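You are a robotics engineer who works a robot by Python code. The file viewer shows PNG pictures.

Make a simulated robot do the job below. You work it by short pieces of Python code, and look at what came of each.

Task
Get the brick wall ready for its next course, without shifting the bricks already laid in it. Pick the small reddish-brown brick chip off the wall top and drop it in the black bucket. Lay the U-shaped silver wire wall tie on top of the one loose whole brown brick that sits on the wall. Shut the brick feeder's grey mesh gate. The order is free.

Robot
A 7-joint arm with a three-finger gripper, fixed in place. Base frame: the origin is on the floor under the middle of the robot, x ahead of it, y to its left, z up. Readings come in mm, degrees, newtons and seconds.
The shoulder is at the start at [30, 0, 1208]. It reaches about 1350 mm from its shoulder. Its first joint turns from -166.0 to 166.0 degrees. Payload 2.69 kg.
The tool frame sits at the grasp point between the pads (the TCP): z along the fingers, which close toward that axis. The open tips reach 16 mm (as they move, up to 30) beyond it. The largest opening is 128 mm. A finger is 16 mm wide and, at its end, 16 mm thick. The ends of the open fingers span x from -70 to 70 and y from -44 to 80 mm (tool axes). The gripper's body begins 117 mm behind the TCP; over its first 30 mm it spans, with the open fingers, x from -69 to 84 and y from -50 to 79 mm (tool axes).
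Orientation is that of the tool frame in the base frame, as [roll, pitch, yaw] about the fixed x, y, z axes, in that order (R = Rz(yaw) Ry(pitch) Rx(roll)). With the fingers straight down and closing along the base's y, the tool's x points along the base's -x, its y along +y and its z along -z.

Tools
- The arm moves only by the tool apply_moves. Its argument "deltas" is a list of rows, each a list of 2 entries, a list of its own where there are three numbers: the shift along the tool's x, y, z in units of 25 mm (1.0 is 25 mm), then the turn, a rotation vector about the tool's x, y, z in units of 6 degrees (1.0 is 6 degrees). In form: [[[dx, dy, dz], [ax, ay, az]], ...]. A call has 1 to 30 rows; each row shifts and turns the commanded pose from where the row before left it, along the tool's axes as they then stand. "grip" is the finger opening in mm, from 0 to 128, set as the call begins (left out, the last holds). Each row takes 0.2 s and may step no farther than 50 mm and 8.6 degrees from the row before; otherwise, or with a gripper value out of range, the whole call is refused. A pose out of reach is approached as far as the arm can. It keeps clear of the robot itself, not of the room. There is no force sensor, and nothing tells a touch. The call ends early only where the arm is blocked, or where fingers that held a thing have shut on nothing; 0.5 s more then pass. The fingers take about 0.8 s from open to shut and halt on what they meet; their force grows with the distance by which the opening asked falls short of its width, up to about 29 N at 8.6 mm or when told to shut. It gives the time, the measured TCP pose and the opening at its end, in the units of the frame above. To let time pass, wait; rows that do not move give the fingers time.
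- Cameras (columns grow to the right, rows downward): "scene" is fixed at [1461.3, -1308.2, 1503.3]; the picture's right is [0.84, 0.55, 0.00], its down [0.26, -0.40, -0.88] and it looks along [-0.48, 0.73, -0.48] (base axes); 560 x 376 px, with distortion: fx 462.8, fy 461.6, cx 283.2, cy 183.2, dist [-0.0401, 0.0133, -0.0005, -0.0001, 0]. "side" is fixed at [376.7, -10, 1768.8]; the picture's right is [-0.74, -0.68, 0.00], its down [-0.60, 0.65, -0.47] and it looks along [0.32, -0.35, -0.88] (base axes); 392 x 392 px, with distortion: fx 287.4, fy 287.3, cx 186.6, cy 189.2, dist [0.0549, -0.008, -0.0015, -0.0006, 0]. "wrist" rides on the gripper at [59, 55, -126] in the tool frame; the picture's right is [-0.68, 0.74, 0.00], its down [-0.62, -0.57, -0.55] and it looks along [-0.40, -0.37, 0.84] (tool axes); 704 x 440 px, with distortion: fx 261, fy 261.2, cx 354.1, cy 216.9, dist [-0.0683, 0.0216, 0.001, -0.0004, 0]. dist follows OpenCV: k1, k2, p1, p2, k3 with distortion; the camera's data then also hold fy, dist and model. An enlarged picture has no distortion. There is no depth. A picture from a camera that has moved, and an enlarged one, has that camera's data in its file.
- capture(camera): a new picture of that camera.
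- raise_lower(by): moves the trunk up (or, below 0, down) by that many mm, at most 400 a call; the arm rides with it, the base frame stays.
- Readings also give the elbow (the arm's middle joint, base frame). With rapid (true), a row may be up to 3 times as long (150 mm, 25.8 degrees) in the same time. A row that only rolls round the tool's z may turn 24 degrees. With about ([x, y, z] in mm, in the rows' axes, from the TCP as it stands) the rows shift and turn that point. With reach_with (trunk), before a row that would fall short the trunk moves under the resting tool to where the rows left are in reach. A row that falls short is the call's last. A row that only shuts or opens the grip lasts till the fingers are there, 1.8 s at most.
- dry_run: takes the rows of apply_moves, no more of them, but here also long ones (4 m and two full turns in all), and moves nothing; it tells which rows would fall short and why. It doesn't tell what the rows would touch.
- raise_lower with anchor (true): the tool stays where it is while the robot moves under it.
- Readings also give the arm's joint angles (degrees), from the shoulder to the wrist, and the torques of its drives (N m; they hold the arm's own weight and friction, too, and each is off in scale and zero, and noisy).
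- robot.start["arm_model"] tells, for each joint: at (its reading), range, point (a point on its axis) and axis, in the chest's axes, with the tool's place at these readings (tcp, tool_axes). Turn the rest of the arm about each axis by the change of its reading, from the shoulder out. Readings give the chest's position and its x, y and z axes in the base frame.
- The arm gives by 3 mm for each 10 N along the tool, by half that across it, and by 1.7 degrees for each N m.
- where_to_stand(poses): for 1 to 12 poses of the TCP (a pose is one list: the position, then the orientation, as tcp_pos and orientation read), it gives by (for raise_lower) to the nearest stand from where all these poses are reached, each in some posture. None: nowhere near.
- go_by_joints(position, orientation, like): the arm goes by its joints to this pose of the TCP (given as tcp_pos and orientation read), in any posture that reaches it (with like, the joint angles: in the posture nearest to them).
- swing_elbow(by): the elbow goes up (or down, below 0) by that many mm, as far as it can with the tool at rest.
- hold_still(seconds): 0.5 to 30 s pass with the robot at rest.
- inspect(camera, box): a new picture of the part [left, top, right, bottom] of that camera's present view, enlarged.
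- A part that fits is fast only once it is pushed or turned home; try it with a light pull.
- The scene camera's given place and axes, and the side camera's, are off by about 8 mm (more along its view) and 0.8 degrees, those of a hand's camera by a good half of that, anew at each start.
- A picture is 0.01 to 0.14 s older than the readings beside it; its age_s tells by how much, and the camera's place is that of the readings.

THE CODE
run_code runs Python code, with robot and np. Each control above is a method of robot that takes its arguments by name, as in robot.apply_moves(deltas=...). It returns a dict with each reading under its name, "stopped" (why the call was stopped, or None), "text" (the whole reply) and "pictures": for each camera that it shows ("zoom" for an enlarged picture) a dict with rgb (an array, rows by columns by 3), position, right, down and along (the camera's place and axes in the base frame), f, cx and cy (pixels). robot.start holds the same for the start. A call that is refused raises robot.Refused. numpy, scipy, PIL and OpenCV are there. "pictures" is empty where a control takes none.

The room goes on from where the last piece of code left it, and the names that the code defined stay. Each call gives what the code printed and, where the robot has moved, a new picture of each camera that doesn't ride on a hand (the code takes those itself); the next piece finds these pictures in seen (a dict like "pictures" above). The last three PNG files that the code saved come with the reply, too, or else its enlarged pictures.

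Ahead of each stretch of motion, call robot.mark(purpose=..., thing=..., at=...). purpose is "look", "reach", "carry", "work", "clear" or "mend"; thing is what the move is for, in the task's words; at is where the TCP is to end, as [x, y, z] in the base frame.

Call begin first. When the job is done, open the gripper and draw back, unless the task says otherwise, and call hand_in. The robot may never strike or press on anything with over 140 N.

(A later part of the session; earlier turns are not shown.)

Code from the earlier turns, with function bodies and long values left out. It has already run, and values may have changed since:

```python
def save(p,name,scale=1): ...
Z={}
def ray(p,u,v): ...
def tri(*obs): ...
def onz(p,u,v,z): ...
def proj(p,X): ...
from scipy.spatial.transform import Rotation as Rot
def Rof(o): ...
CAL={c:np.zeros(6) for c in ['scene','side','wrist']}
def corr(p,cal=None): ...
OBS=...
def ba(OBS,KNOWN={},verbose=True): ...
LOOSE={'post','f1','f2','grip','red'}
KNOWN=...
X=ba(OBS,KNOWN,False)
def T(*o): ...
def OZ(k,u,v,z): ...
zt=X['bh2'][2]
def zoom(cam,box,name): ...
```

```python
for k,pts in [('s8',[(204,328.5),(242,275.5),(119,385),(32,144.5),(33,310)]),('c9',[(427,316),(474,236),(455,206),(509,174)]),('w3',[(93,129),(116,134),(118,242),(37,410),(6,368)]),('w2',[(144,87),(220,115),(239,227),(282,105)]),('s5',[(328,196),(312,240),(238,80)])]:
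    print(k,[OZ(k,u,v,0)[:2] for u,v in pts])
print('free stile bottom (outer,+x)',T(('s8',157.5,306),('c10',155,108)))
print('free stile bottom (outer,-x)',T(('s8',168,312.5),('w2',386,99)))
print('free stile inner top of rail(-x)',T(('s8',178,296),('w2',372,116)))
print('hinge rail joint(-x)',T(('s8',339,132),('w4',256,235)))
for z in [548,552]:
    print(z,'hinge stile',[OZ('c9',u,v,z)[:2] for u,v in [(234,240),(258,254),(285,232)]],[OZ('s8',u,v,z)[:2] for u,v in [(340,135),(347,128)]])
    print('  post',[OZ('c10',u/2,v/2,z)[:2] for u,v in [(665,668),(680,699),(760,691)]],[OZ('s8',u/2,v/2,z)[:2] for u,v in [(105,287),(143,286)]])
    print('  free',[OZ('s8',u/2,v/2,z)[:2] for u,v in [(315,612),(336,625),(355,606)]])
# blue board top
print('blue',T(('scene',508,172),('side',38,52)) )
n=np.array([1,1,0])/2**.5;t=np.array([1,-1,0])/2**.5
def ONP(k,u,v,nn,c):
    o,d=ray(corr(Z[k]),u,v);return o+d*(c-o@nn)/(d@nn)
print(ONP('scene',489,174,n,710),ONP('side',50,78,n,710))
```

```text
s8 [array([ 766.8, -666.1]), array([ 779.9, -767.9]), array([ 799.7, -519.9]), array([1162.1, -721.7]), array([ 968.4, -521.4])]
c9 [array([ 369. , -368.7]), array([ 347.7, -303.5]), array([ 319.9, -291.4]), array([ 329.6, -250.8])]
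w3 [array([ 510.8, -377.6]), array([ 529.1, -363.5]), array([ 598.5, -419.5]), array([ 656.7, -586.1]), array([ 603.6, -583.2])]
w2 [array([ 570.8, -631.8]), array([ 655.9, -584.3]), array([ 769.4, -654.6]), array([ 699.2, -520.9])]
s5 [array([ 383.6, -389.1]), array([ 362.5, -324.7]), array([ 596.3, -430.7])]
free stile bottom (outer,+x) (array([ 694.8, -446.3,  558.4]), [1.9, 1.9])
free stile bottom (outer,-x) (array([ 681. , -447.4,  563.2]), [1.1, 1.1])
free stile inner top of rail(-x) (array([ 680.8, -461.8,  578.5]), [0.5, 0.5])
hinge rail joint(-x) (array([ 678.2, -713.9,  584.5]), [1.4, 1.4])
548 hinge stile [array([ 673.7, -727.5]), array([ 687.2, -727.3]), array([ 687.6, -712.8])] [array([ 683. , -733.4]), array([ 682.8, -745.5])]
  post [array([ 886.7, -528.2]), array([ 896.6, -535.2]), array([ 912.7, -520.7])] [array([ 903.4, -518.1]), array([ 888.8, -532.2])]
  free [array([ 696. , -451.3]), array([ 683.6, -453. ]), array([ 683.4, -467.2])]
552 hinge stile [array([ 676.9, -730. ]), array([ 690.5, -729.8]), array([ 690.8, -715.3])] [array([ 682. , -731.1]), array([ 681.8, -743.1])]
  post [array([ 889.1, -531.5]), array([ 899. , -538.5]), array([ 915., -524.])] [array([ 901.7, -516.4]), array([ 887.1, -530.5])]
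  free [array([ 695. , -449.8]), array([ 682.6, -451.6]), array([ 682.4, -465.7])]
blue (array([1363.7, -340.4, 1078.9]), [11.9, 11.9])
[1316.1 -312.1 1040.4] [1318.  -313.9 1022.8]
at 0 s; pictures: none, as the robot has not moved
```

```python
OBS.update({'p1':[('c9',427,316),('s5',328,196)],'p2':[('c9',474,236),('s5',312,240)],'p3':[('w3',118,242),('s5',238,80)],'p4':[('w2',239,227),('s8',204,328.5)],
'g1':[('s8',178,296),('w2',372,116)],'postc':[('c10',332.5,334),('s8',71.5,143)]})
del OBS['post']
X=ba(OBS,KNOWN,False);print([X[k] for k in ['p1','p2','p3','p4']])
for k in ['p1','p2','p3','p4']: KNOWN[k]=(np.array([0,0,2.]),np.array([1e6,1e6,2]))
X=ba(OBS,KNOWN)
print('hinge rail joint(-x)',T(('s8',339,132),('w4',256,235)))
for z in [X['postc'][2]]:
    print(z,'hinge stile',[OZ('c9',u,v,z)[:2] for u,v in [(234,240),(258,254),(285,232)]],[OZ('s8',u,v,z)[:2] for u,v in [(340,135),(347,128)]])
    print('  post',[OZ('c10',u/2,v/2,z)[:2] for u,v in [(665,668),(680,699),(760,691)]],[OZ('s8',u/2,v/2,z)[:2] for u,v in [(105,287),(143,286)]])
    print('  free',[OZ('s8',u/2,v/2,z)[:2] for u,v in [(315,612),(336,625),(355,606)]],[OZ('c10',u/2,v/2,z)[:2] for u,v in [(310,216),(277,245)]])
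print('handle top',T(('s3',203,103),('c6',187,108)),'bottom',T(('s3',191,183),('c6',203,287)))
print('handle root top',T(('s3',168,79),('c6',235,112)),'bottom',T(('s3',158,165),('c6',247,305)))
```

```text
[array([ 386.4, -384.4,   23.3]), array([ 365.8, -320.6,   23.8]), array([ 595.4, -421.6,   37.3]), array([ 760.3, -649.8,   43.5])]
scene [-2.46, -1.3, -16.07, 0.01, -1.41, -0.25]
side [4.94, -3.03, 0.4, -0.16, -0.07, 0.25]
wrist [-0.54, 0.75, -0.64, -0.03, -0.25, -0.02]
tcn [810.3  -3.5 606.1] [('s1', [-0.6, -0.1]), ('c1', [-0.6, 0.2])]
tcf [830.4  47.9 606.5] [('s1', [-0.7, -0.2]), ('c1', [-0.7, 0.2])]
tipn [902.4 -26.  632.7] [('s1', [0.7, 0.1]), ('c1', [0.9, -0.4]), ('w1', [-0.2, -0.1])]
tipf [913.6   3.8 633. ] [('s1', [-0.1, -0.1]), ('c1', [-0.3, 0.2]), ('w1', [0.2, 0.0])]
bendn [900.9 -24.9 608.2] [('s1', [-0.8, -1.2]), ('c1', [-0.5, 0.6]), ('w1', [-0.1, -1.0])]
bendf [912.4   5.4 607.1] [('s1', [0.0, 1.1]), ('c1', [-0.3, -0.3]), ('w1', [0.2, 1.0])]
h1 [863.4   6.5 605. ] [('s1', [1.3, 0.1]), ('c1', [1.8, -0.7]), ('w1', [-0.4, -0.4])]
h2 [901.9 -32.3 604.8] [('s1', [0.9, 0.7]), ('c1', [0.3, -0.0]), ('w1', [0.6, 0.6])]
h3 [941.  -70.2 604.7] [('c1', [-0.0, 0.0]), ('w1', [0.0, 0.0])]
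bh1 [1099.8 -191.3  694.2] [('s2', [0.4, 0.1]), ('c2', [0.4, -0.1])]
bh2 [1068.7 -236.9  694.4] [('s2', [0.4, 0.1]), ('c2', [0.4, -0.1])]
bh3 [1038.2 -282.   694.9] [('s2', [-0.4, -0.1]), ('c2', [-0.3, 0.1])]
bc1 [1156.5 -182.4  694.5] [('s2', [0.0, 0.0]), ('c2', [0.0, -0.0])]
bc2 [1050.1 -339.7  694.6] [('s2', [-0.4, -0.1]), ('c2', [-0.4, 0.1])]
grip [ 650.  -343.1  241.8] [('c5', [-1.8, 0.5]), ('w3', [0.9, -0.4]), ('s5', [-1.2, -0.6])]
spout [ 482.1 -113.5  252.4] [('s5', [-0.4, -0.0]), ('c5', [-0.4, 0.0])]
f1 [ 601.4 -462.1 1229.3] [('s4', [0.7, -2.8]), ('c4', [-3.9, -0.7])]
f2 [ 539.2 -570.3 1229.1] [('s4', [1.5, -3.4]), ('c4', [-1.1, 0.2])]
p1 [ 382.9 -380.8    2.1] [('c9', [-0.0, 0.1]), ('s5', [-0.1, 0.1])]
p2 [ 362.  -316.1    2.2] [('c9', [-0.2, 0.1]), ('s5', [-0.4, 0.2])]
p3 [ 596.1 -421.4    2.1] [('w3', [-0.5, -0.0]), ('s5', [-0.7, 0.0])]
p4 [ 766.3 -656.4    2. ] [('w2', [-0.4, -0.1]), ('s8', [-0.4, -0.1])]
g1 [ 683.  -462.2  563.5] [('s8', [0.2, 0.1]), ('w2', [0.2, 0.1])]
postc [ 891.1 -530.   539.8] [('c10', [0.2, -0.0]), ('s8', [0.3, 0.0])]
hinge rail joint(-x) (array([ 682.1, -721.4,  561.5]), [0.2, 0.2])
539.7863273179071 hinge stile [array([ 675.5, -730.7]), array([ 689.2, -730.5]), array([ 689.6, -715.8])] [array([ 684.3, -731.9]), array([ 684.1, -744. ])]
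  post [array([ 891. , -530.1]), array([ 900.9, -537.1]), array([ 917.2, -522.5])] [array([ 906. , -515.6]), array([ 891.3, -529.8])]
  free [array([ 697.3, -448.7]), array([ 684.8, -450.5]), array([ 684.6, -464.8])] [array([ 691.3, -436.9]), array([ 691.5, -453.1])]
handle top (array([ 645.4, -456. , 1117. ]), [0.2, 0.2]) bottom (array([ 643.8, -454.3, 1006. ]), [1.0, 1.0])
handle root top (array([ 679.7, -453.6, 1120.3]), [0.0, 0.0]) bottom (array([ 678.3, -452.6, 1002.1]), [0.5, 0.5])
at 0 s; pictures: none, as the robot has not moved
```

```python
from scipy.spatial.transform import Slerp
from scipy.interpolate import CubicSpline, PchipInterpolator
CMD={'p':np.array(robot.start['tcp_pos'],float),'R':Rof(robot.start['orientation'])}
R0=np.diag([-1.,1,-1])
def Rz(a): return Rot.from_euler('z',a,degrees=True).as_matrix()
def Rtool(twist=0,tilt=0,az=0):
    ax=np.array([np.sin(np.radians(az)),-np.cos(np.radians(az)),0])
    return Rot.from_rotvec(ax*np.radians(tilt)).as_matrix()@Rz(twist)@R0
def rows_of(poses,p=None,R=None):
    p=CMD['p'] if p is None else p;R=CMD['R'] if R is None else R;rows=[]
    for q,S in poses:
        rows.append([(R.T@(q-p)/25).tolist(),(np.degrees(Rot.from_matrix(R.T@S).as_rotvec())/6).tolist()]);p,R=q,S
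    return rows
def ease(N,a=0.25,b=0.25):
    tt=(np.arange(N)+.5)/N
    v=np.minimum(1,np.minimum(tt/a if a else 1,(1-tt)/b if b else 1))*np.ones(N)
    return np.cumsum(v)/v.sum()
def slerp(A,B,s): return A@Rot.from_rotvec(s*Rot.from_matrix(A.T@B).as_rotvec()).as_matrix()
def bez(pts,M=400):
    pts=np.array(pts,float);u=np.linspace(0,1,M)[:,None,None];q=np.repeat(pts[None],M,0)
    while q.shape[1]>1: q=q[:,:-1]*(1-u)+q[:,1:]*u
    q=q[:,0];L=np.r_[0,np.cumsum(np.linalg.norm(np.diff(q,axis=0),axis=1))]
    return lambda s: np.array([np.interp(s*L[-1],L,q[:,i]) for i in range(3)])
def curve(pts,R1,N,r0=0,r1=1,a=.25,b=.25,p=None,R=None):
    p=CMD['p'] if p is None else p;R=CMD['R'] if R is None else R
    f=bez([p]+list(pts))
    return [(f(s),slerp(R,R1,np.clip((s-r0)/(r1-r0),0,1))) for s in ease(N,a,b)]
def stats(poses):
    r=np.array(rows_of(poses));print(len(r),'rows; max step',np.linalg.norm(r[:,0],axis=1).max()*25,'max turn',np.linalg.norm(r[:,1],axis=1).max()*6)
LAST={}
def go(poses,grip=None,**kw):
    if grip is not None: kw['grip']=grip
    r=robot.apply_moves(deltas=rows_of(poses),**kw)
    CMD['p'],CMD['R']=poses[-1]
    LAST.update(r)
    print(r['text']);print('err',np.array(r['tcp_pos'])-CMD['p'],np.degrees(Rot.from_matrix(Rof(r['orientation'])@CMD['R'].T).as_rotvec()),'stopped',r['stopped'])
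    return r
H=np.array([686,-729,0.])
def gate_tcp(th,off,rho=266,z=1220):
    a=np.radians(th);return H+rho*np.array([np.cos(a),np.sin(a),0])+off*np.array([-np.sin(a),np.cos(a),0])+[0,0,z]
Rg=Rtool(68,55,-22);print(Rg.round(2).tolist())
pre=gate_tcp(89.4,55);print(pre)
A=curve([[595,-490,1235],pre],Rg,14)
stats(A)
B=[(gate_tcp(89.4-44*s,35),Rg) for s in ease(14)]
print(robot.dry_run(deltas=rows_of(A+B))['text'])
print(robot.where_to_stand(poses=[list(p)+list(Rot.from_matrix(Rtool(68)).as_euler('xyz',degrees=True)) for p in [(766,70,630),(902,-26,635),(1100,-200,725),(573,-211,350)]])['text'])
```

```text
[[-0.37, -0.53, 0.76], [-0.93, 0.21, -0.31], [0.0, -0.82, -0.57]]
[ 633.8 -462.4 1220. ]
14 rows; max step 8.368601146437287 max turn 8.058902629251532
every row is in reach
by: None
at 0 s; pictures: scene, side
```

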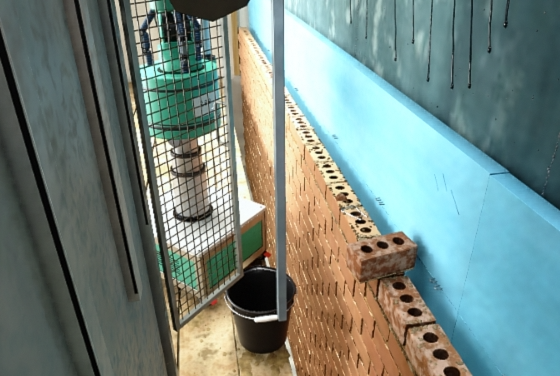

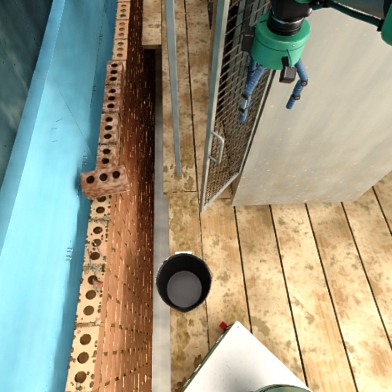

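```python
def pose6(p,R): return [float(v) for v in p]+[float(v) for v in Rot.from_matrix(R).as_euler('xyz',degrees=True)]
for p in [(766,70,630),(902,-26,635),(1100,-200,725),(1040,-280,725),(1069,-237,715),(573,-211,350),(573,-211,450),(573,-211,280)]:
    print(p,robot.where_to_stand(poses=[pose6(p,Rtool(68))])['text'])
```

```text
(766, 70, 630) by: 0.0
(902, -26, 635) by: -100.0
(1100, -200, 725) by: None
(1040, -280, 725) by: None
(1069, -237, 715) by: None
(573, -211, 350) by: 0.0
(573, -211, 450) by: 0.0
(573, -211, 280) by: -100.0
at 0 s; pictures: scene, side
```

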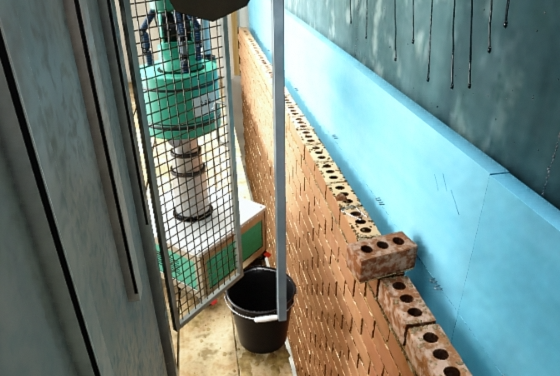

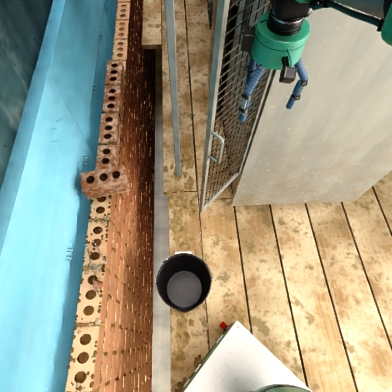

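```python
for p in [(1100,-200,725),(1069,-237,720),(1040,-280,725),(1025,-265,725),(1000,-237,725),(960,-200,725)]:
    print(p,[(tl,robot.where_to_stand(poses=[pose6(p,Rtool(68,tl,-13))])['text']) for tl in [0,5,10,15,20,25,30,35]])
```

```text
(1100, -200, 725) [(0, 'by: None'), (5, 'by: None'), (10, 'by: None'), (15, 'by: None'), (20, 'by: -100.0'), (25, 'by: -100.0'), (30, 'by: -100.0'), (35, 'by: -100.0')]
(1069, -237, 720) [(0, 'by: None'), (5, 'by: None'), (10, 'by: None'), (15, 'by: -100.0'), (20, 'by: -100.0'), (25, 'by: -100.0'), (30, 'by: -100.0'), (35, 'by: -100.0')]
(1040, -280, 725) [(0, 'by: None'), (5, 'by: None'), (10, 'by: -100.0'), (15, 'by: -100.0'), (20, 'by: -100.0'), (25, 'by: -100.0'), (30, 'by: -100.0'), (35, 'by: -100.0')]
(1025, -265, 725) [(0, 'by: None'), (5, 'by: -100.0'), (10, 'by: -100.0'), (15, 'by: -100.0'), (20, 'by: -100.0'), (25, 'by: -100.0'), (30, 'by: -100.0'), (35, 'by: -100.0')]
(1000, -237, 725) [(0, 'by: -100.0'), (5, 'by: -100.0'), (10, 'by: -100.0'), (15, 'by: -100.0'), (20, 'by: -100.0'), (25, 'by: -100.0'), (30, 'by: -100.0'), (35, 'by: -100.0')]
(960, -200, 725) [(0, 'by: -100.0'), (5, 'by: -100.0'), (10, 'by: -100.0'), (15, 'by: -100.0'), (20, 'by: -100.0'), (25, 'by: -100.0'), (30, 'by: 0.0'), (35, 'by: 0.0')]
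at 0 s; pictures: scene, side
```

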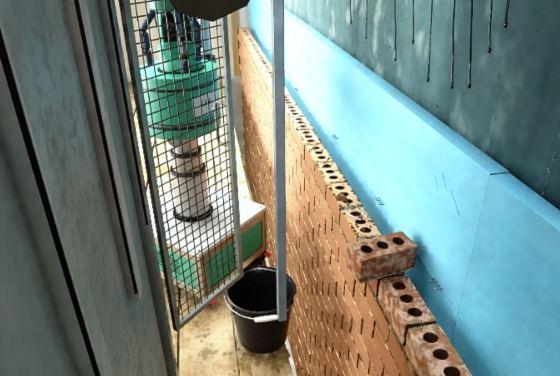

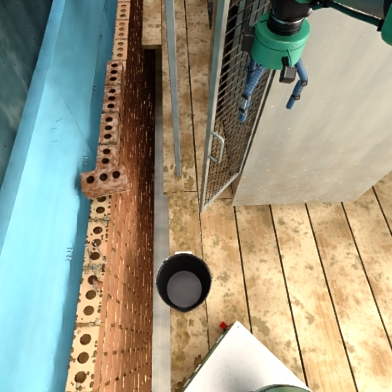

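```python
robot.mark(purpose='reach',thing='grey mesh gate',at=pre.tolist())
r=go(A,grip=0)
def cap(cam,name,scale=2):
    p=robot.capture(camera=cam)['pictures'][cam];p['cam']=cam;Z[name]=p
    if scale: save(p,name+'.png',scale)
    return p
cap('wrist','w10')
zoom('side',[190,40,300,150],'s10');save(Z['s10'],'s10.png',2)
zoom('scene',[160,0,270,74],'c11');save(Z['c11'],'c11.png',2)
```

```text
time_s: 3.4
tcp_pos: [634.0, -461.6, 1220.7]
orientation: [-124.6, 0.2, -112.1]
finger_gap: 2.4
joint angles: [43.9, -33.6, 80.1, 73.4, 69.8, 19.1, -171.4]
joint torques: [-4.86, -17.47, -31.31, -20.93, 0.38, -0.44, -0.22]
elbow: [87.1, -53.7, 1594.0]
joints allow a turn about the tool's z of: [360.0, -20.0]
trunk travel left (down, up): [-155.0, 195.0]
chest position: [0.4, 0.3, 1208.1]
chest axes: [[1.0, -0.0001, 0.0001], [0.0001, 1.0, -0.0002], [-0.0001, 0.0002, 1.0]]
err [0.2 0.8 0.7] [ 0.  -0.4 -0.1] stopped None
at 3 s; pictures: scene, side, w10.png, s10.png, c11.png
```

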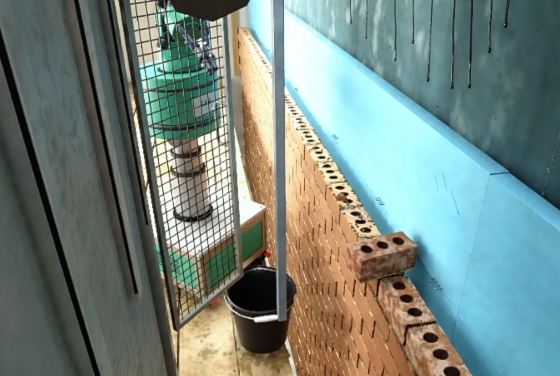

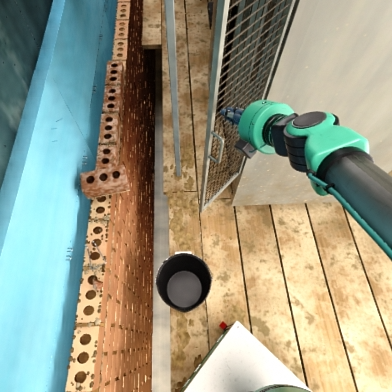

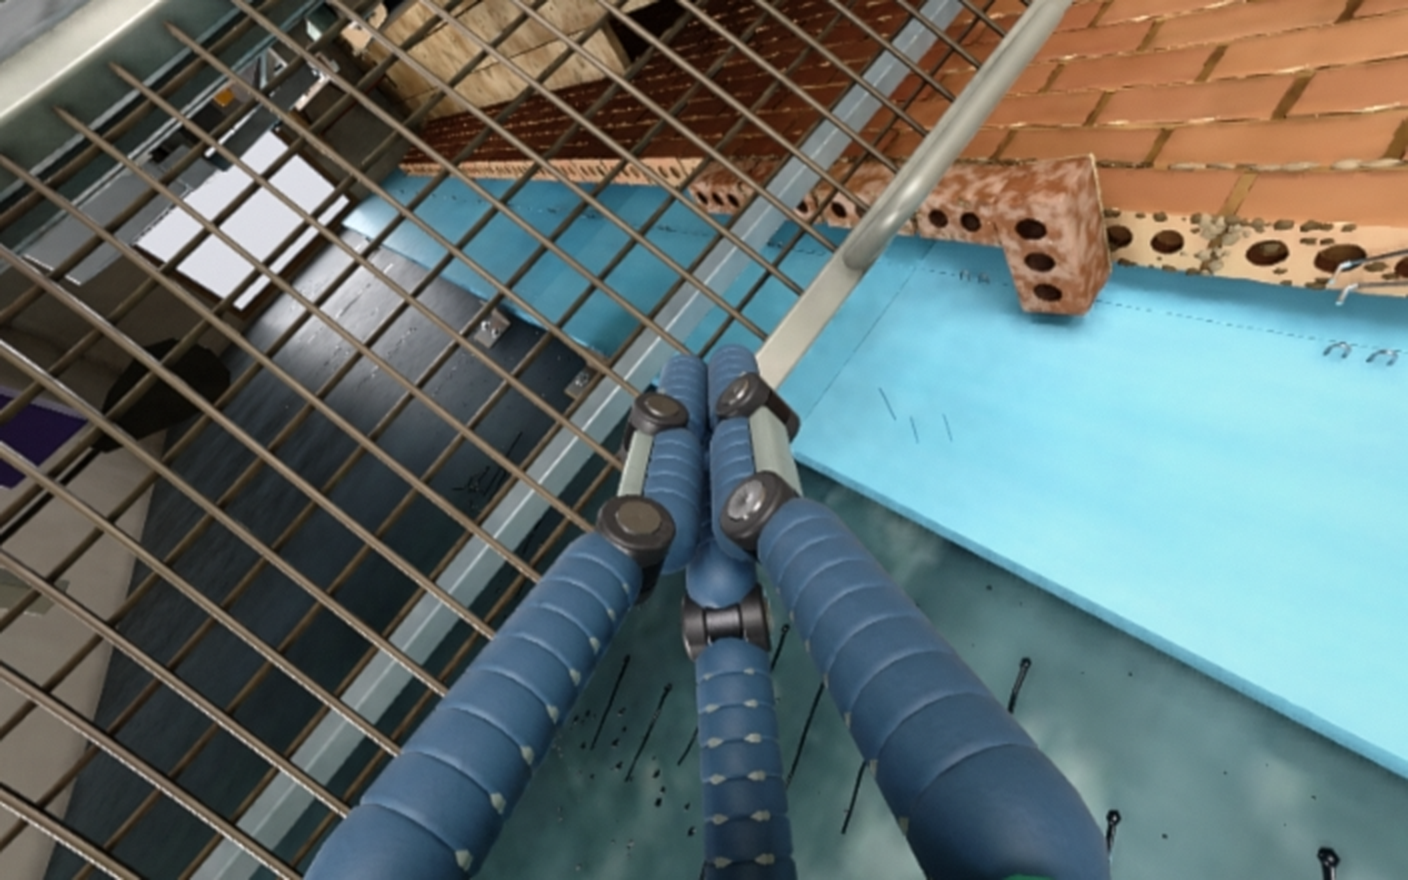

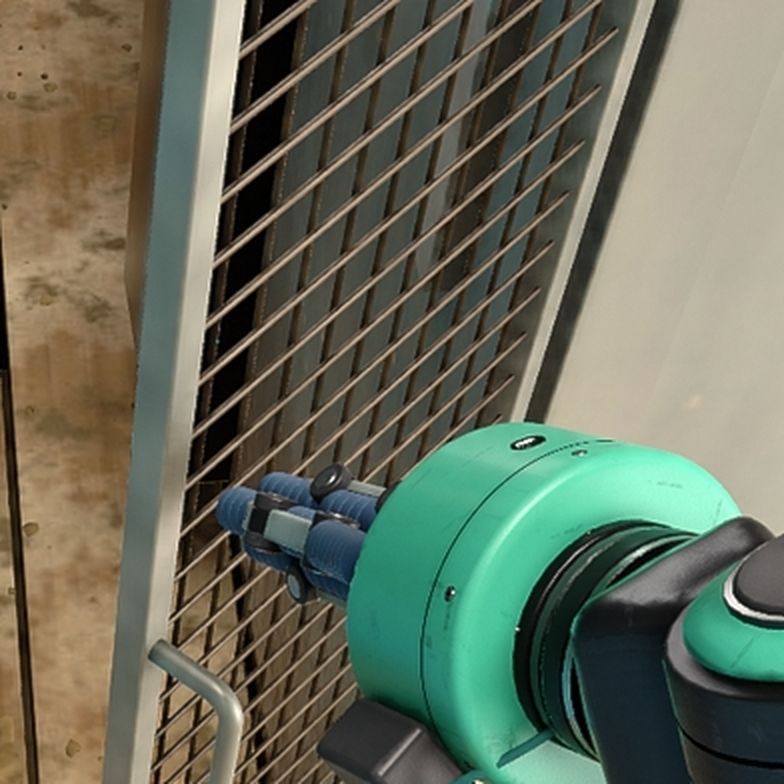

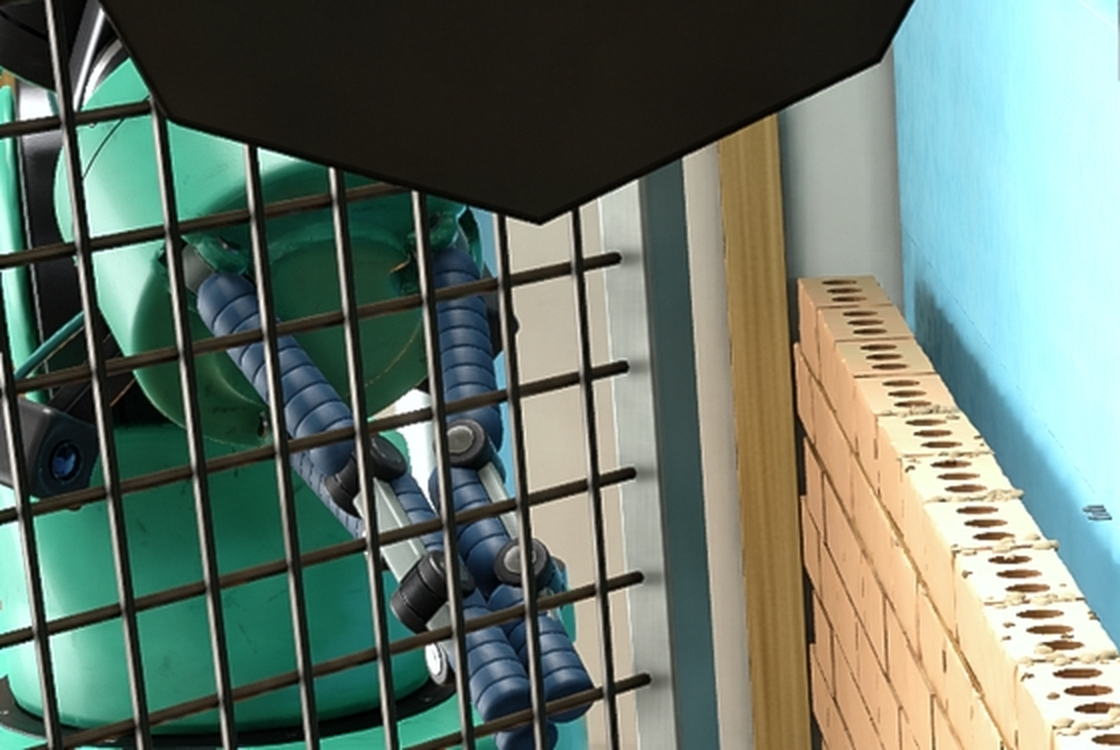

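```python
zoom('wrist',[460,70,600,165],'w11')
zoom('wrist',[584,105,704,185],'w12')
zoom('wrist',[300,90,460,210],'w13')
Rm=Rof(LAST['orientation']);pm=np.array(LAST['tcp_pos'])
for a,b in [((240,508),(558,690)),((281,494),(500,690))]:
    x,e=T(('s10',a[0]/2,a[1]/2),('c11',b[0]/2,b[1]/2));print(x,e,Rm.T@(x-pm))
for k in ['bh1','bh2','bh3']: print(k,proj(corr(Z['w11']),X[k]))
for k in ['tipn','tipf','bendn','bendf','h2','h3']: print(k,proj(corr(Z['w12']),X[k]))
```

```text
[ 656.7 -459.9 1212.9] [0.3, 0.3] [-10.1  -5.1  21.2]
[ 649.2 -473.2 1214.7] [0.4, 0.4] [ 5.1 -5.6 18.6]
bh1 [311.6 357.5]
bh2 [294.3 290.7]
bh3 [274.9 218.5]
tipn [475.8 197.4]
tipf [492.6 256.3]
bendn [508.  151.9]
bendf [525.  210.2]
h2 [494.  135.2]
h3 [298.7 121. ]
at 3 s; pictures: w11.png, w12.png, w13.png
```

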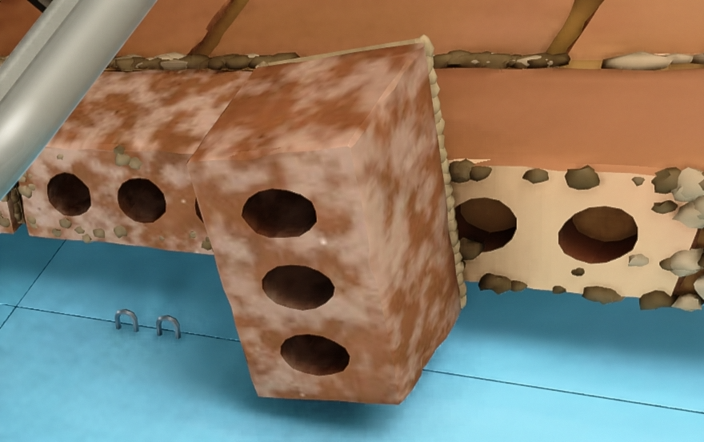

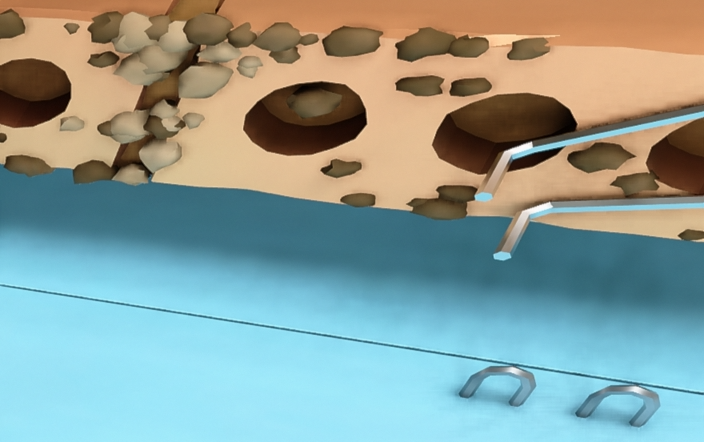

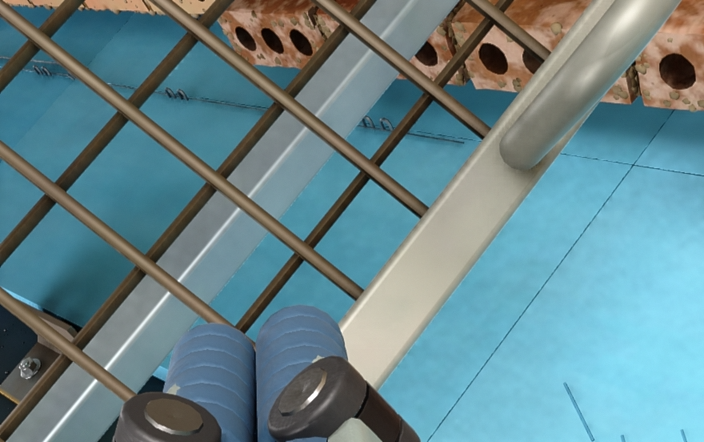

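```python
for k,o in {'bh1':('w11',315,355),'bh2':('w11',298,287),'bh3':('w11',279,213),'bc1':('w11',257,396),'tipn':('w12',483,197),'tipf':('w12',502,256),'bendn':('w12',510,154),'bendf':('w12',529,212),'h2':('w12',505,133),'h3':('w12',305,118)}.items(): OBS[k].append(o)
OBS['hr']=[('s3',168,79),('c6',235,112),('w13',519,152),('s10',77,325)];LOOSE.add('hr')
X=ba(OBS,KNOWN)
print('hinge rail joint(-x)',T(('s8',339,132),('w4',256,235)))
f1=Rg@np.array([-8,-4.6,21])
def gp(th): return gate_tcp(th,15,274,1212)-f1
print(gp(89.4),gp(45))
B=[(gp(94.5-(94.5-46)*s),Rg) for s in ease(20,.15,.4)]
stats(B)
print(robot.dry_run(deltas=rows_of(B))['text'])
```

```text
scene [-2.81, 1.07, -16.89, 0.07, -1.46, -0.22]
side [5.29, -2.67, 0.96, -0.16, -0.02, 0.2]
wrist [0.01, 0.93, -0.54, -0.07, -0.28, -0.2]
tcn [808.8  -4.5 605.5] [('s1', [-0.6, -0.1]), ('c1', [-0.6, 0.2])]
tcf [828.9  46.9 605.9] [('s1', [-0.7, -0.2]), ('c1', [-0.7, 0.2])]
tipn [900.9 -26.8 632. ] [('s1', [0.5, 0.3]), ('c1', [0.9, -0.7]), ('w1', [-0.2, -0.2]), ('w12', [-0.1, -0.3])]
tipf [911.8   3.3 632. ] [('s1', [-0.2, 0.7]), ('c1', [-0.5, 0.1]), ('w1', [0.3, -0.6]), ('w12', [-0.9, -0.5])]
bendn [899.9 -26.3 608.5] [('s1', [-1.4, -2.6]), ('c1', [0.1, -0.3]), ('w1', [0.6, 0.5]), ('w12', [1.2, -1.2])]
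bendf [911.2   4.2 607.1] [('s1', [-0.4, 0.2]), ('c1', [0.1, -1.0]), ('w1', [0.9, 2.0]), ('w12', [0.7, -1.2])]
h1 [861.9   5.6 604.3] [('s1', [1.3, 0.1]), ('c1', [1.8, -0.7]), ('w1', [-0.4, -0.3])]
h2 [899.9 -32.7 603.5] [('s1', [1.0, 1.8]), ('c1', [-0.1, 0.2]), ('w1', [0.2, -0.4]), ('w12', [-1.0, 0.2])]
h3 [939.4 -71.1 603.6] [('c1', [-0.1, 0.3]), ('w1', [-0.7, 0.1]), ('w12', [0.3, 1.0])]
bh1 [1098.5 -192.   692.8] [('s2', [0.5, 0.5]), ('c2', [0.2, 0.0]), ('w11', [-0.3, 0.4])]
bh2 [1067.3 -237.7  692.9] [('s2', [0.8, 0.6]), ('c2', [0.1, 0.3]), ('w11', [-0.3, 0.9])]
bh3 [1036.7 -283.   693.1] [('s2', [0.3, 0.6]), ('c2', [-0.9, 1.0]), ('w11', [-0.3, 1.7])]
bc1 [1155.5 -183.5  693.5] [('s2', [0.2, -0.6]), ('c2', [0.2, 0.0]), ('w11', [0.6, 0.1])]
bc2 [1049.  -340.6  693.4] [('s2', [-0.3, -0.1]), ('c2', [-0.2, 0.1])]
grip [ 648.8 -344.9  242. ] [('c5', [-1.6, 0.6]), ('w3', [0.8, -0.7]), ('s5', [-1.2, -1.1])]
spout [ 480.4 -115.   252.5] [('s5', [-0.4, -0.0]), ('c5', [-0.3, 0.0])]
f1 [ 601.2 -462.4 1229.1] [('s4', [0.2, -3.2]), ('c4', [-2.9, -0.9])]
f2 [ 538.8 -570.7 1229. ] [('s4', [1.3, -3.6]), ('c4', [-0.0, -0.1])]
p1 [ 381.  -382.3    2.3] [('c9', [0.0, 0.1]), ('s5', [-0.0, 0.2])]
p2 [ 360.1 -317.6    2.4] [('c9', [-0.2, 0.2]), ('s5', [-0.4, 0.3])]
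p3 [ 594.9 -423.7    1.9] [('w3', [-0.4, -0.4]), ('s5', [-0.7, -0.5])]
p4 [ 765.4 -658.2    1.9] [('w2', [-0.6, -0.6]), ('s8', [-0.6, -0.6])]
g1 [ 682.5 -463.4  562.7] [('s8', [-0.3, -0.2]), ('w2', [-0.2, -0.2])]
postc [ 889.9 -531.2  538.9] [('c10', [0.3, -0.0]), ('s8', [0.5, 0.0])]
hr [ 680.3 -455.3 1120.4] [('s3', [-0.3, -2.1]), ('c6', [1.4, -0.2]), ('w13', [3.7, -1.0]), ('s10', [2.1, -1.4])]
hinge rail joint(-x) (array([ 682.1, -723.4,  559.5]), [0.9, 0.9])
[ 652.5 -454.8 1220.3] [ 847.7 -524.6 1220.3]
20 rows; max step 16.017318218598465 max turn 1.3576102183459775e-14
every row is in reach
at 3 s; pictures: scene, side
```

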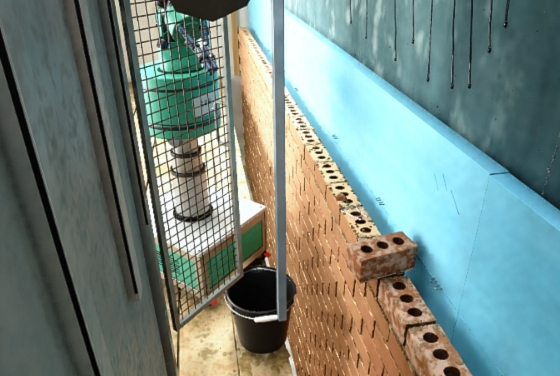

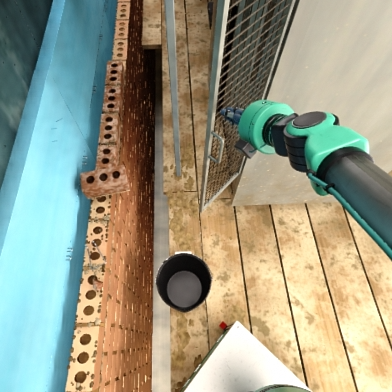

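```python
H=np.array([686,-730.5,0.])
def gp(th): return gate_tcp(th,15,273,1212)-f1
B=[(gp(93.5-(93.5-46)*s)+(CMD['p']-gp(93.5))*max(0,1-s/0.07),Rg) for s in ease(20,.2,.4)]
robot.mark(purpose='work',thing='grey mesh gate',at=B[-1][0].tolist())
r=go(B)
cap('wrist','w20')
zoom('side',[155,40,265,150],'s20');save(Z['s20'],'s20.png',2)
zoom('side',[165,130,250,215],'s21');save(Z['s21'],'s21.png',2)
```

```text
time_s: 7.9
tcp_pos: [843.5, -522.7, 1219.2]
orientation: [-125.0, 0.2, -112.2]
finger_gap: 2.4
joint angles: [36.0, 2.0, 58.8, 57.1, 55.7, 13.9, -152.8]
joint torques: [-4.26, -37.42, -32.81, -21.54, 0.3, -0.88, -0.33]
elbow: [253.1, -159.2, 1578.6]
joints allow a turn about the tool's z of: [360.0, -50.0]
trunk travel left (down, up): [-155.0, 195.0]
chest position: [0.5, 0.0, 1208.1]
chest axes: [[1.0, -0.0001, 0.0], [0.0001, 1.0, 0.0001], [0.0, -0.0001, 1.0]]
err [ 0.   1.  -1.1] [ 0.2 -0.1 -0.2] stopped None
at 8 s; pictures: scene, side, w20.png, s20.png, s21.png
```

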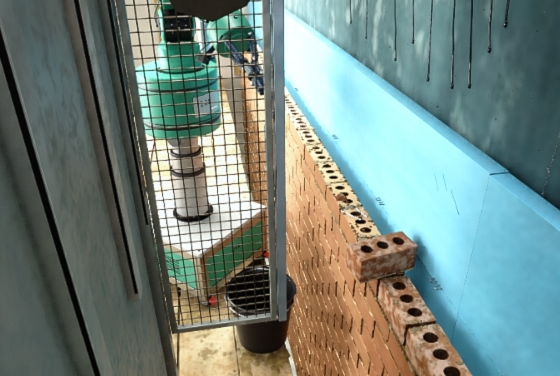

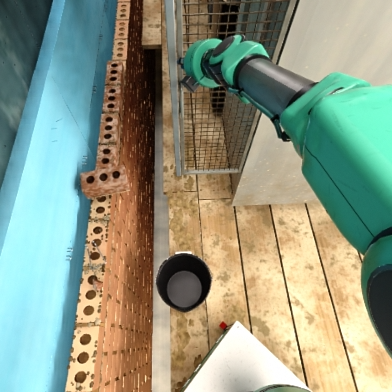

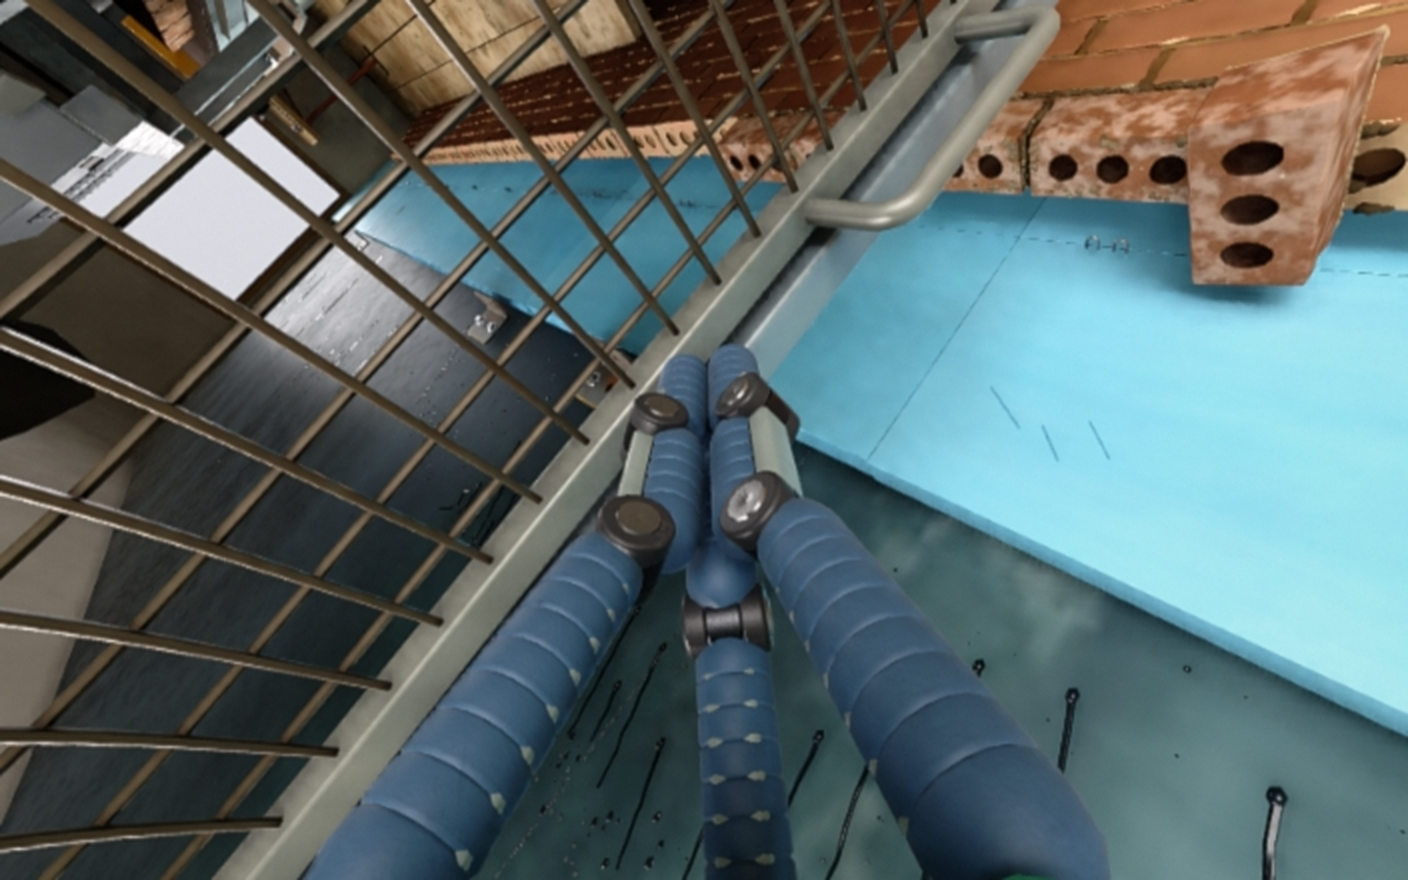

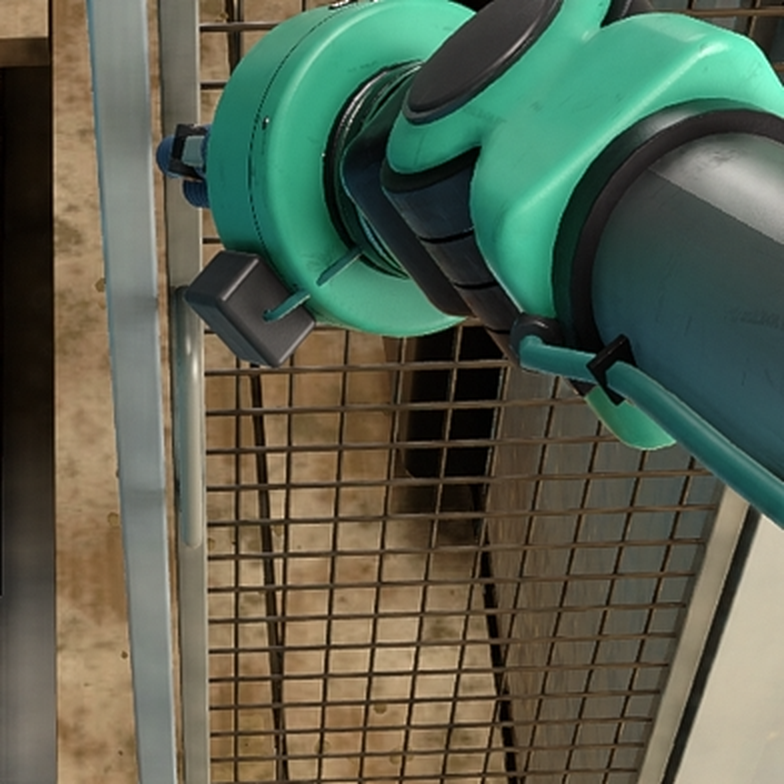

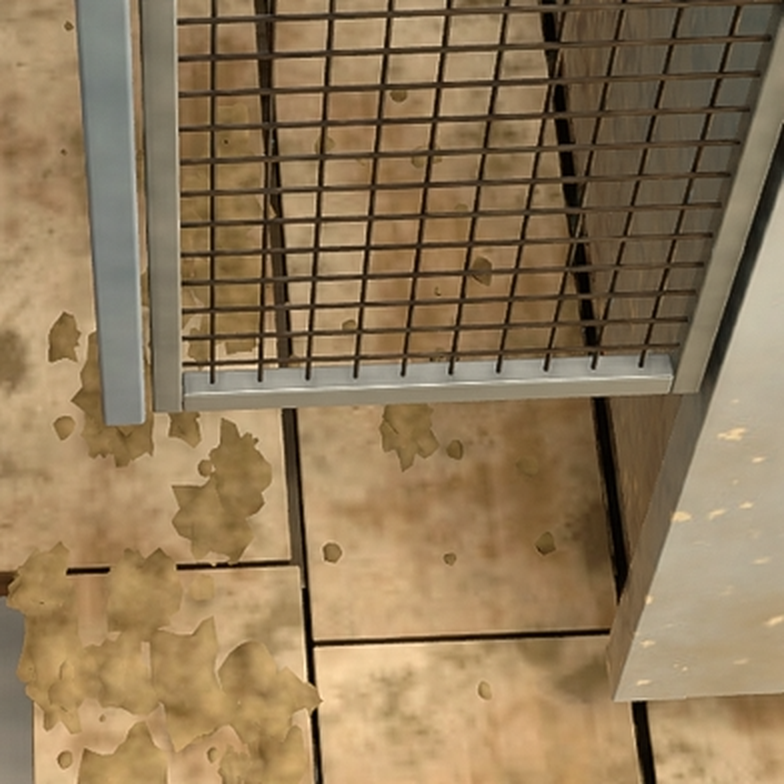

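```python
def az(v): return np.degrees(np.arctan2(v[1],v[0]))
a=OZ('s21',155/2,412/2,543);b=OZ('s21',697/2,392/2,543);print(a,b,az(a-b),a@t,b@t)
a=OZ('s21',315/2,643/2,0);b=OZ('s21',608/2,633/2,0);print('plank',az(a-b))
print('post',OZ('s21',105/2,425/2,539)@t,OZ('s21',143/2,424/2,539)@t)
x,e=T(('w20',812/2,210/2),('s20',188/2,297/2));print('handle root',x,e,x@t,az(x-H))
Rm=Rof(LAST['orientation']);pm=np.array(LAST['tcp_pos'])
for f in [(-8,-4.6,21),(8,-4.6,21)]:
    q=pm+Rm@f;print(q,q@t+8,(q-H)@n)
zoom('scene',[165,265,300,356],'c20');save(Z['c20'],'c20.png',2)
zoom('wrist',[300,60,500,210],'w21')
zoom('wrist',[560,5,704,160],'w22')
```

```text
[ 889.1 -539.2  543. ] [ 681.9 -745.4  543. ] 44.8578398155377 1009.9310799707893 1009.2057778626497
plank 44.58058045260313
post 1005.4197904354857 1005.1164560542305
handle root [ 880.2 -541.4 1120.7] [1.1, 1.1] 1005.2162311353155 44.239127200074
[ 864.9 -522.8 1211. ] 989.2283415998522 273.3961610541199
[ 858.9 -537.6 1210.9] 995.4285532090447 258.6464404895965
at 8 s; pictures: c20.png, w21.png, w22.png
```

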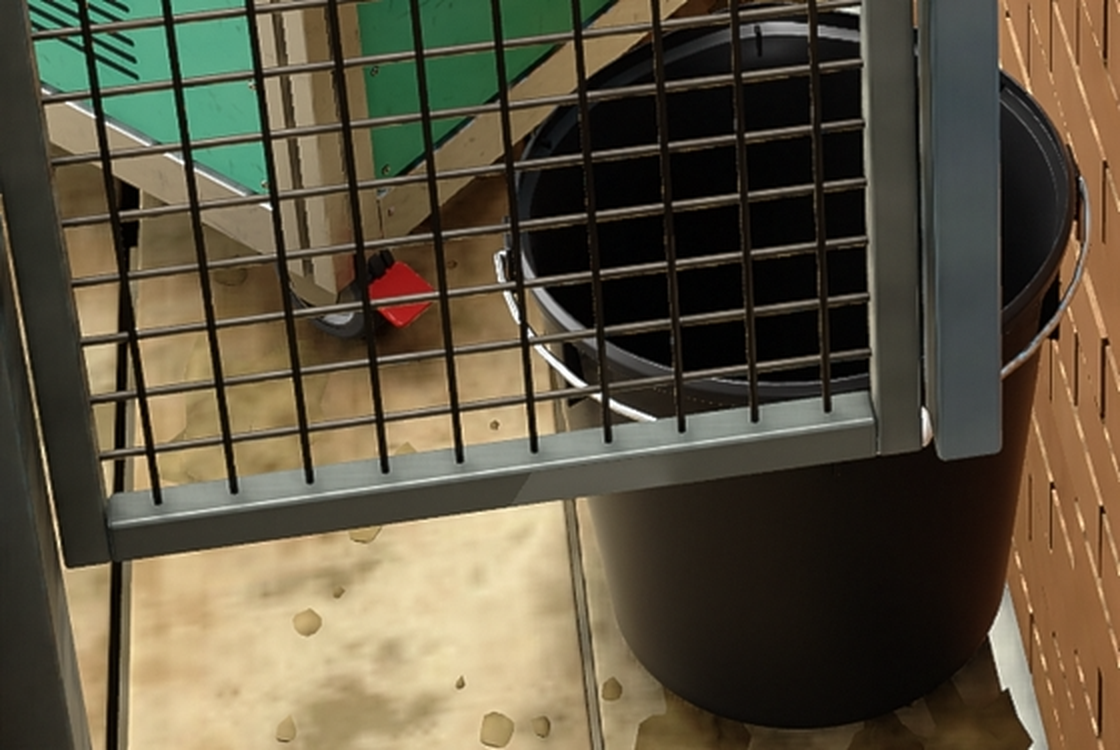

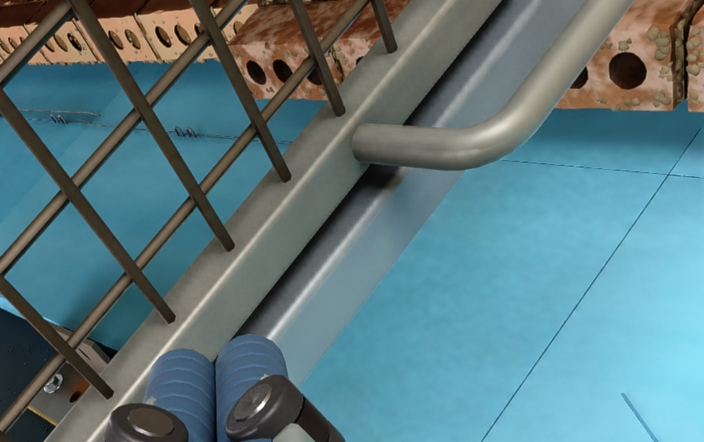

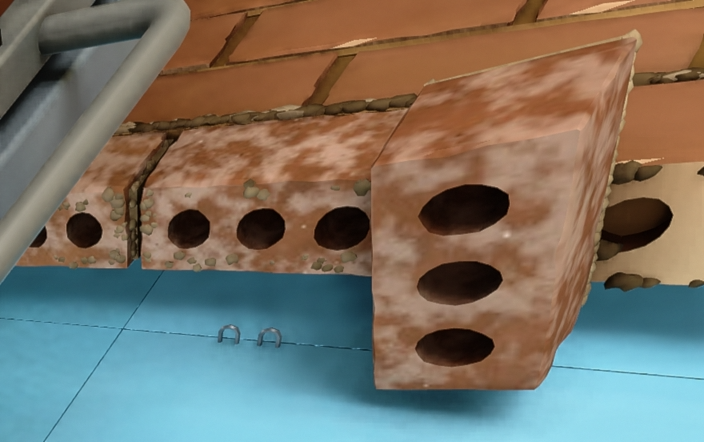

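```python
for k,o in {'bh1':('w22',455,347),'bh2':('w22',459,283),'bh3':('w22',464,209),'bc1':('w22',375,388),'bc2':('w22',371,168)}.items(): OBS[k].append(o)
X=ba(OBS,KNOWN,False);print(CAL,[X[k] for k in ['bh2','h1','tipn']])
a=OZ('c20',921/2,450/2,543);b=OZ('c20',68/2,567/2,543);print('gate az',az(a-b))
print('plank az',az(OZ('side',269.5,205,0)-OZ('side',304.5,380,0)))
for nm,a,b in [('A',(131,114),(362,228)),('B',(265,157),(218,230)),('C',(284,233),(176,192)),('F',(163,157),(290,122)),('H',(268,188),(193,158)),('I',(186,221),(250,113)),('G',(158,183),(290,122)),('E',(131,254),(353,178)),('D',(237,297),(176,192))]:
    print(nm,*T(('s7',*a),('c7',*b)))
for a in [(131,114),(265,157),(284,233),(273,262),(237,297),(194,287),(131,254)]: print(OZ('s7',*a,608))
save(Z['s7'],'s7.png',2);save(Z['c7'],'c7.png',2)
```

```text
{'scene': array([ -2.8,   1.9, -17.6,   0.1,  -1.4,  -0.2]), 'side': array([ 4.8, -2.8, -0. , -0.2,  0. ,  0.2]), 'wrist': array([ 0.2,  1.1, -0.9, -0. , -0.3, -0.2])} [array([1067.6, -237.6,  692.6]), array([862.1,   6. , 604.2]), array([901.1, -26.4, 631.9])]
gate az 44.70293514729977
plank az -45.41173609262576
A [796.   67.9 607.6] [0.8, 0.8]
B [763.8  52.  604.2] [0.8, 0.8]
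C [746.1  61.  605.1] [0.2, 0.2]
F [773.8  67.7 631.2] [0.3, 0.3]
H [752.9  55.9 619.7] [0.0, 0.0]
I [759.3  74.  626.3] [0.4, 0.4]
G [771.1  72.9 627.9] [0.2, 0.2]
E [775.3  93.  601.7] [4.1, 4.1]
D [741.9  77.1 597.2] [4.2, 4.2]
[796.5  68.4 608. ]
[763.2  52.2 608. ]
[745.3  60.9 608. ]
[742.   67.3 608. ]
[742.1  78.7 608. ]
[751.9  84.5 608. ]
[769.7  90.  608. ]
at 8 s; pictures: s7.png, c7.png
```

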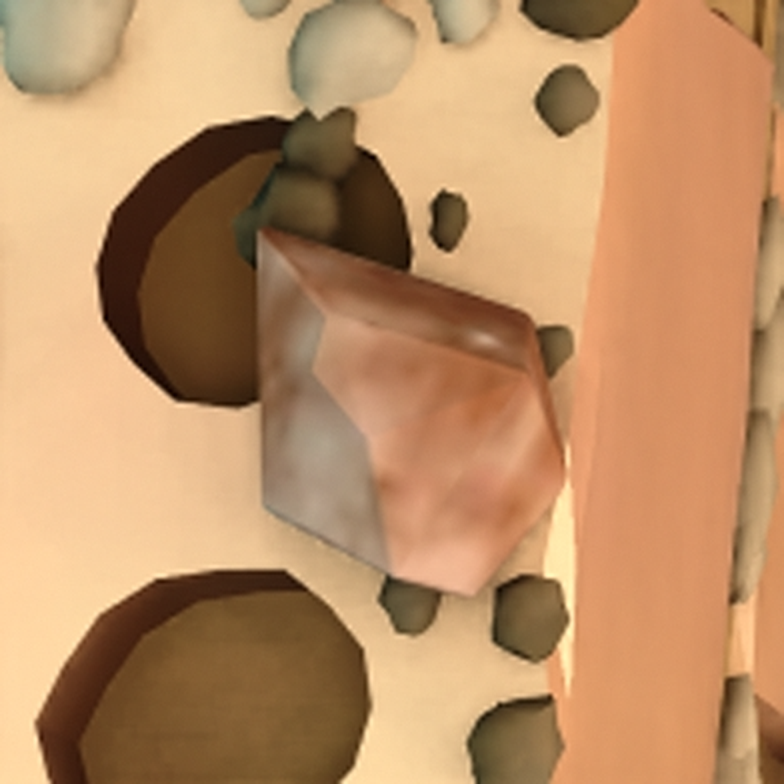

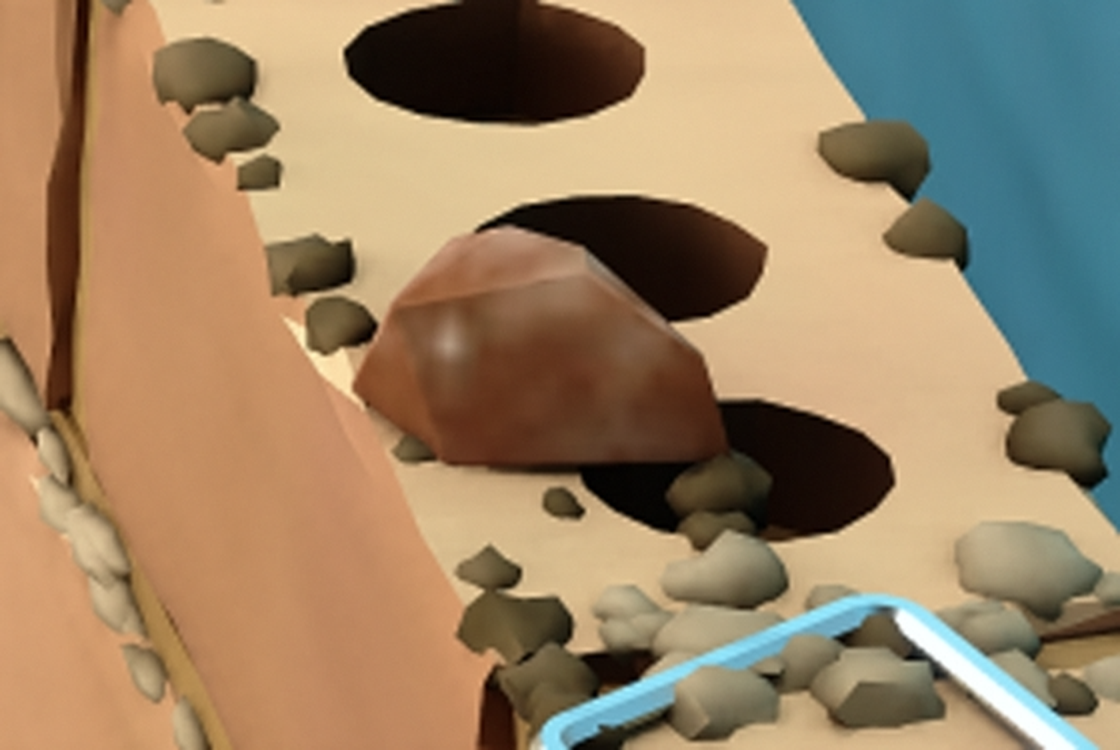

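```python
Rc=Rtool(86)
C=curve([[740,-420,1230],[720,-50,1100],[767,71,860]],Rc,24,r0=0.05,r1=0.9)
stats(C)
d=robot.dry_run(deltas=rows_of(C))['text'];print(d)
if d.startswith('every'):
    robot.mark(purpose='reach',thing='brick chip',at=[767,71,710])
    r=go(C,grip=75)
    if not r['stopped']:
        r=robot.raise_lower(by=-150);print(r['text']);LAST.update(r);CMD['p']=CMD['p']+[0,0,-150]
        cap('wrist','w30')
```

```text
24 rows; max step 41.2580785590037 max turn 3.7680691428940394
every row is in reach
time_s: 13.0
tcp_pos: [768.9, 71.1, 859.8]
orientation: [-179.9, 0.0, -94.3]
finger_gap: 74.7
joint angles: [-5.6, 30.3, 33.8, 80.0, 0.0, 35.8, -80.1]
joint torques: [-3.03, -43.91, -27.23, -14.01, 0.05, 0.09, -0.24]
elbow: [434.8, 39.8, 1524.8]
joints allow a turn about the tool's z of: [250.0, -90.0]
trunk travel left (down, up): [-155.0, 195.0]
chest position: [0.7, 0.1, 1208.1]
chest axes: [[1.0, -0.0001, -0.0002], [0.0001, 1.0, 0.0], [0.0002, 0.0, 1.0]]
err [ 1.9  0.1 -0.2] [-0.  -0.1 -0.3] stopped None
time_s: 17.9
tcp_pos: [768.6, 71.6, 800.9]
orientation: [-179.9, 0.0, -94.4]
finger_gap: 74.7
joint angles: [-5.5, 31.2, 34.5, 79.3, 0.1, 34.9, -80.2]
joint torques: [-4.9, -43.44, -26.08, -13.74, -0.23, 0.01, -0.39]
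elbow: [441.3, 40.3, 1472.5]
out of reach, approached as far as the arm can: row 1
trunk travel left (down, up): [-111.0, 239.0]
chest position: [0.8, 0.1, 1162.8]
chest axes: [[1.0, -0.0001, -0.0001], [0.0001, 1.0, 0.0], [0.0001, 0.0, 1.0]]
at 18 s; pictures: scene, side, w30.png
```

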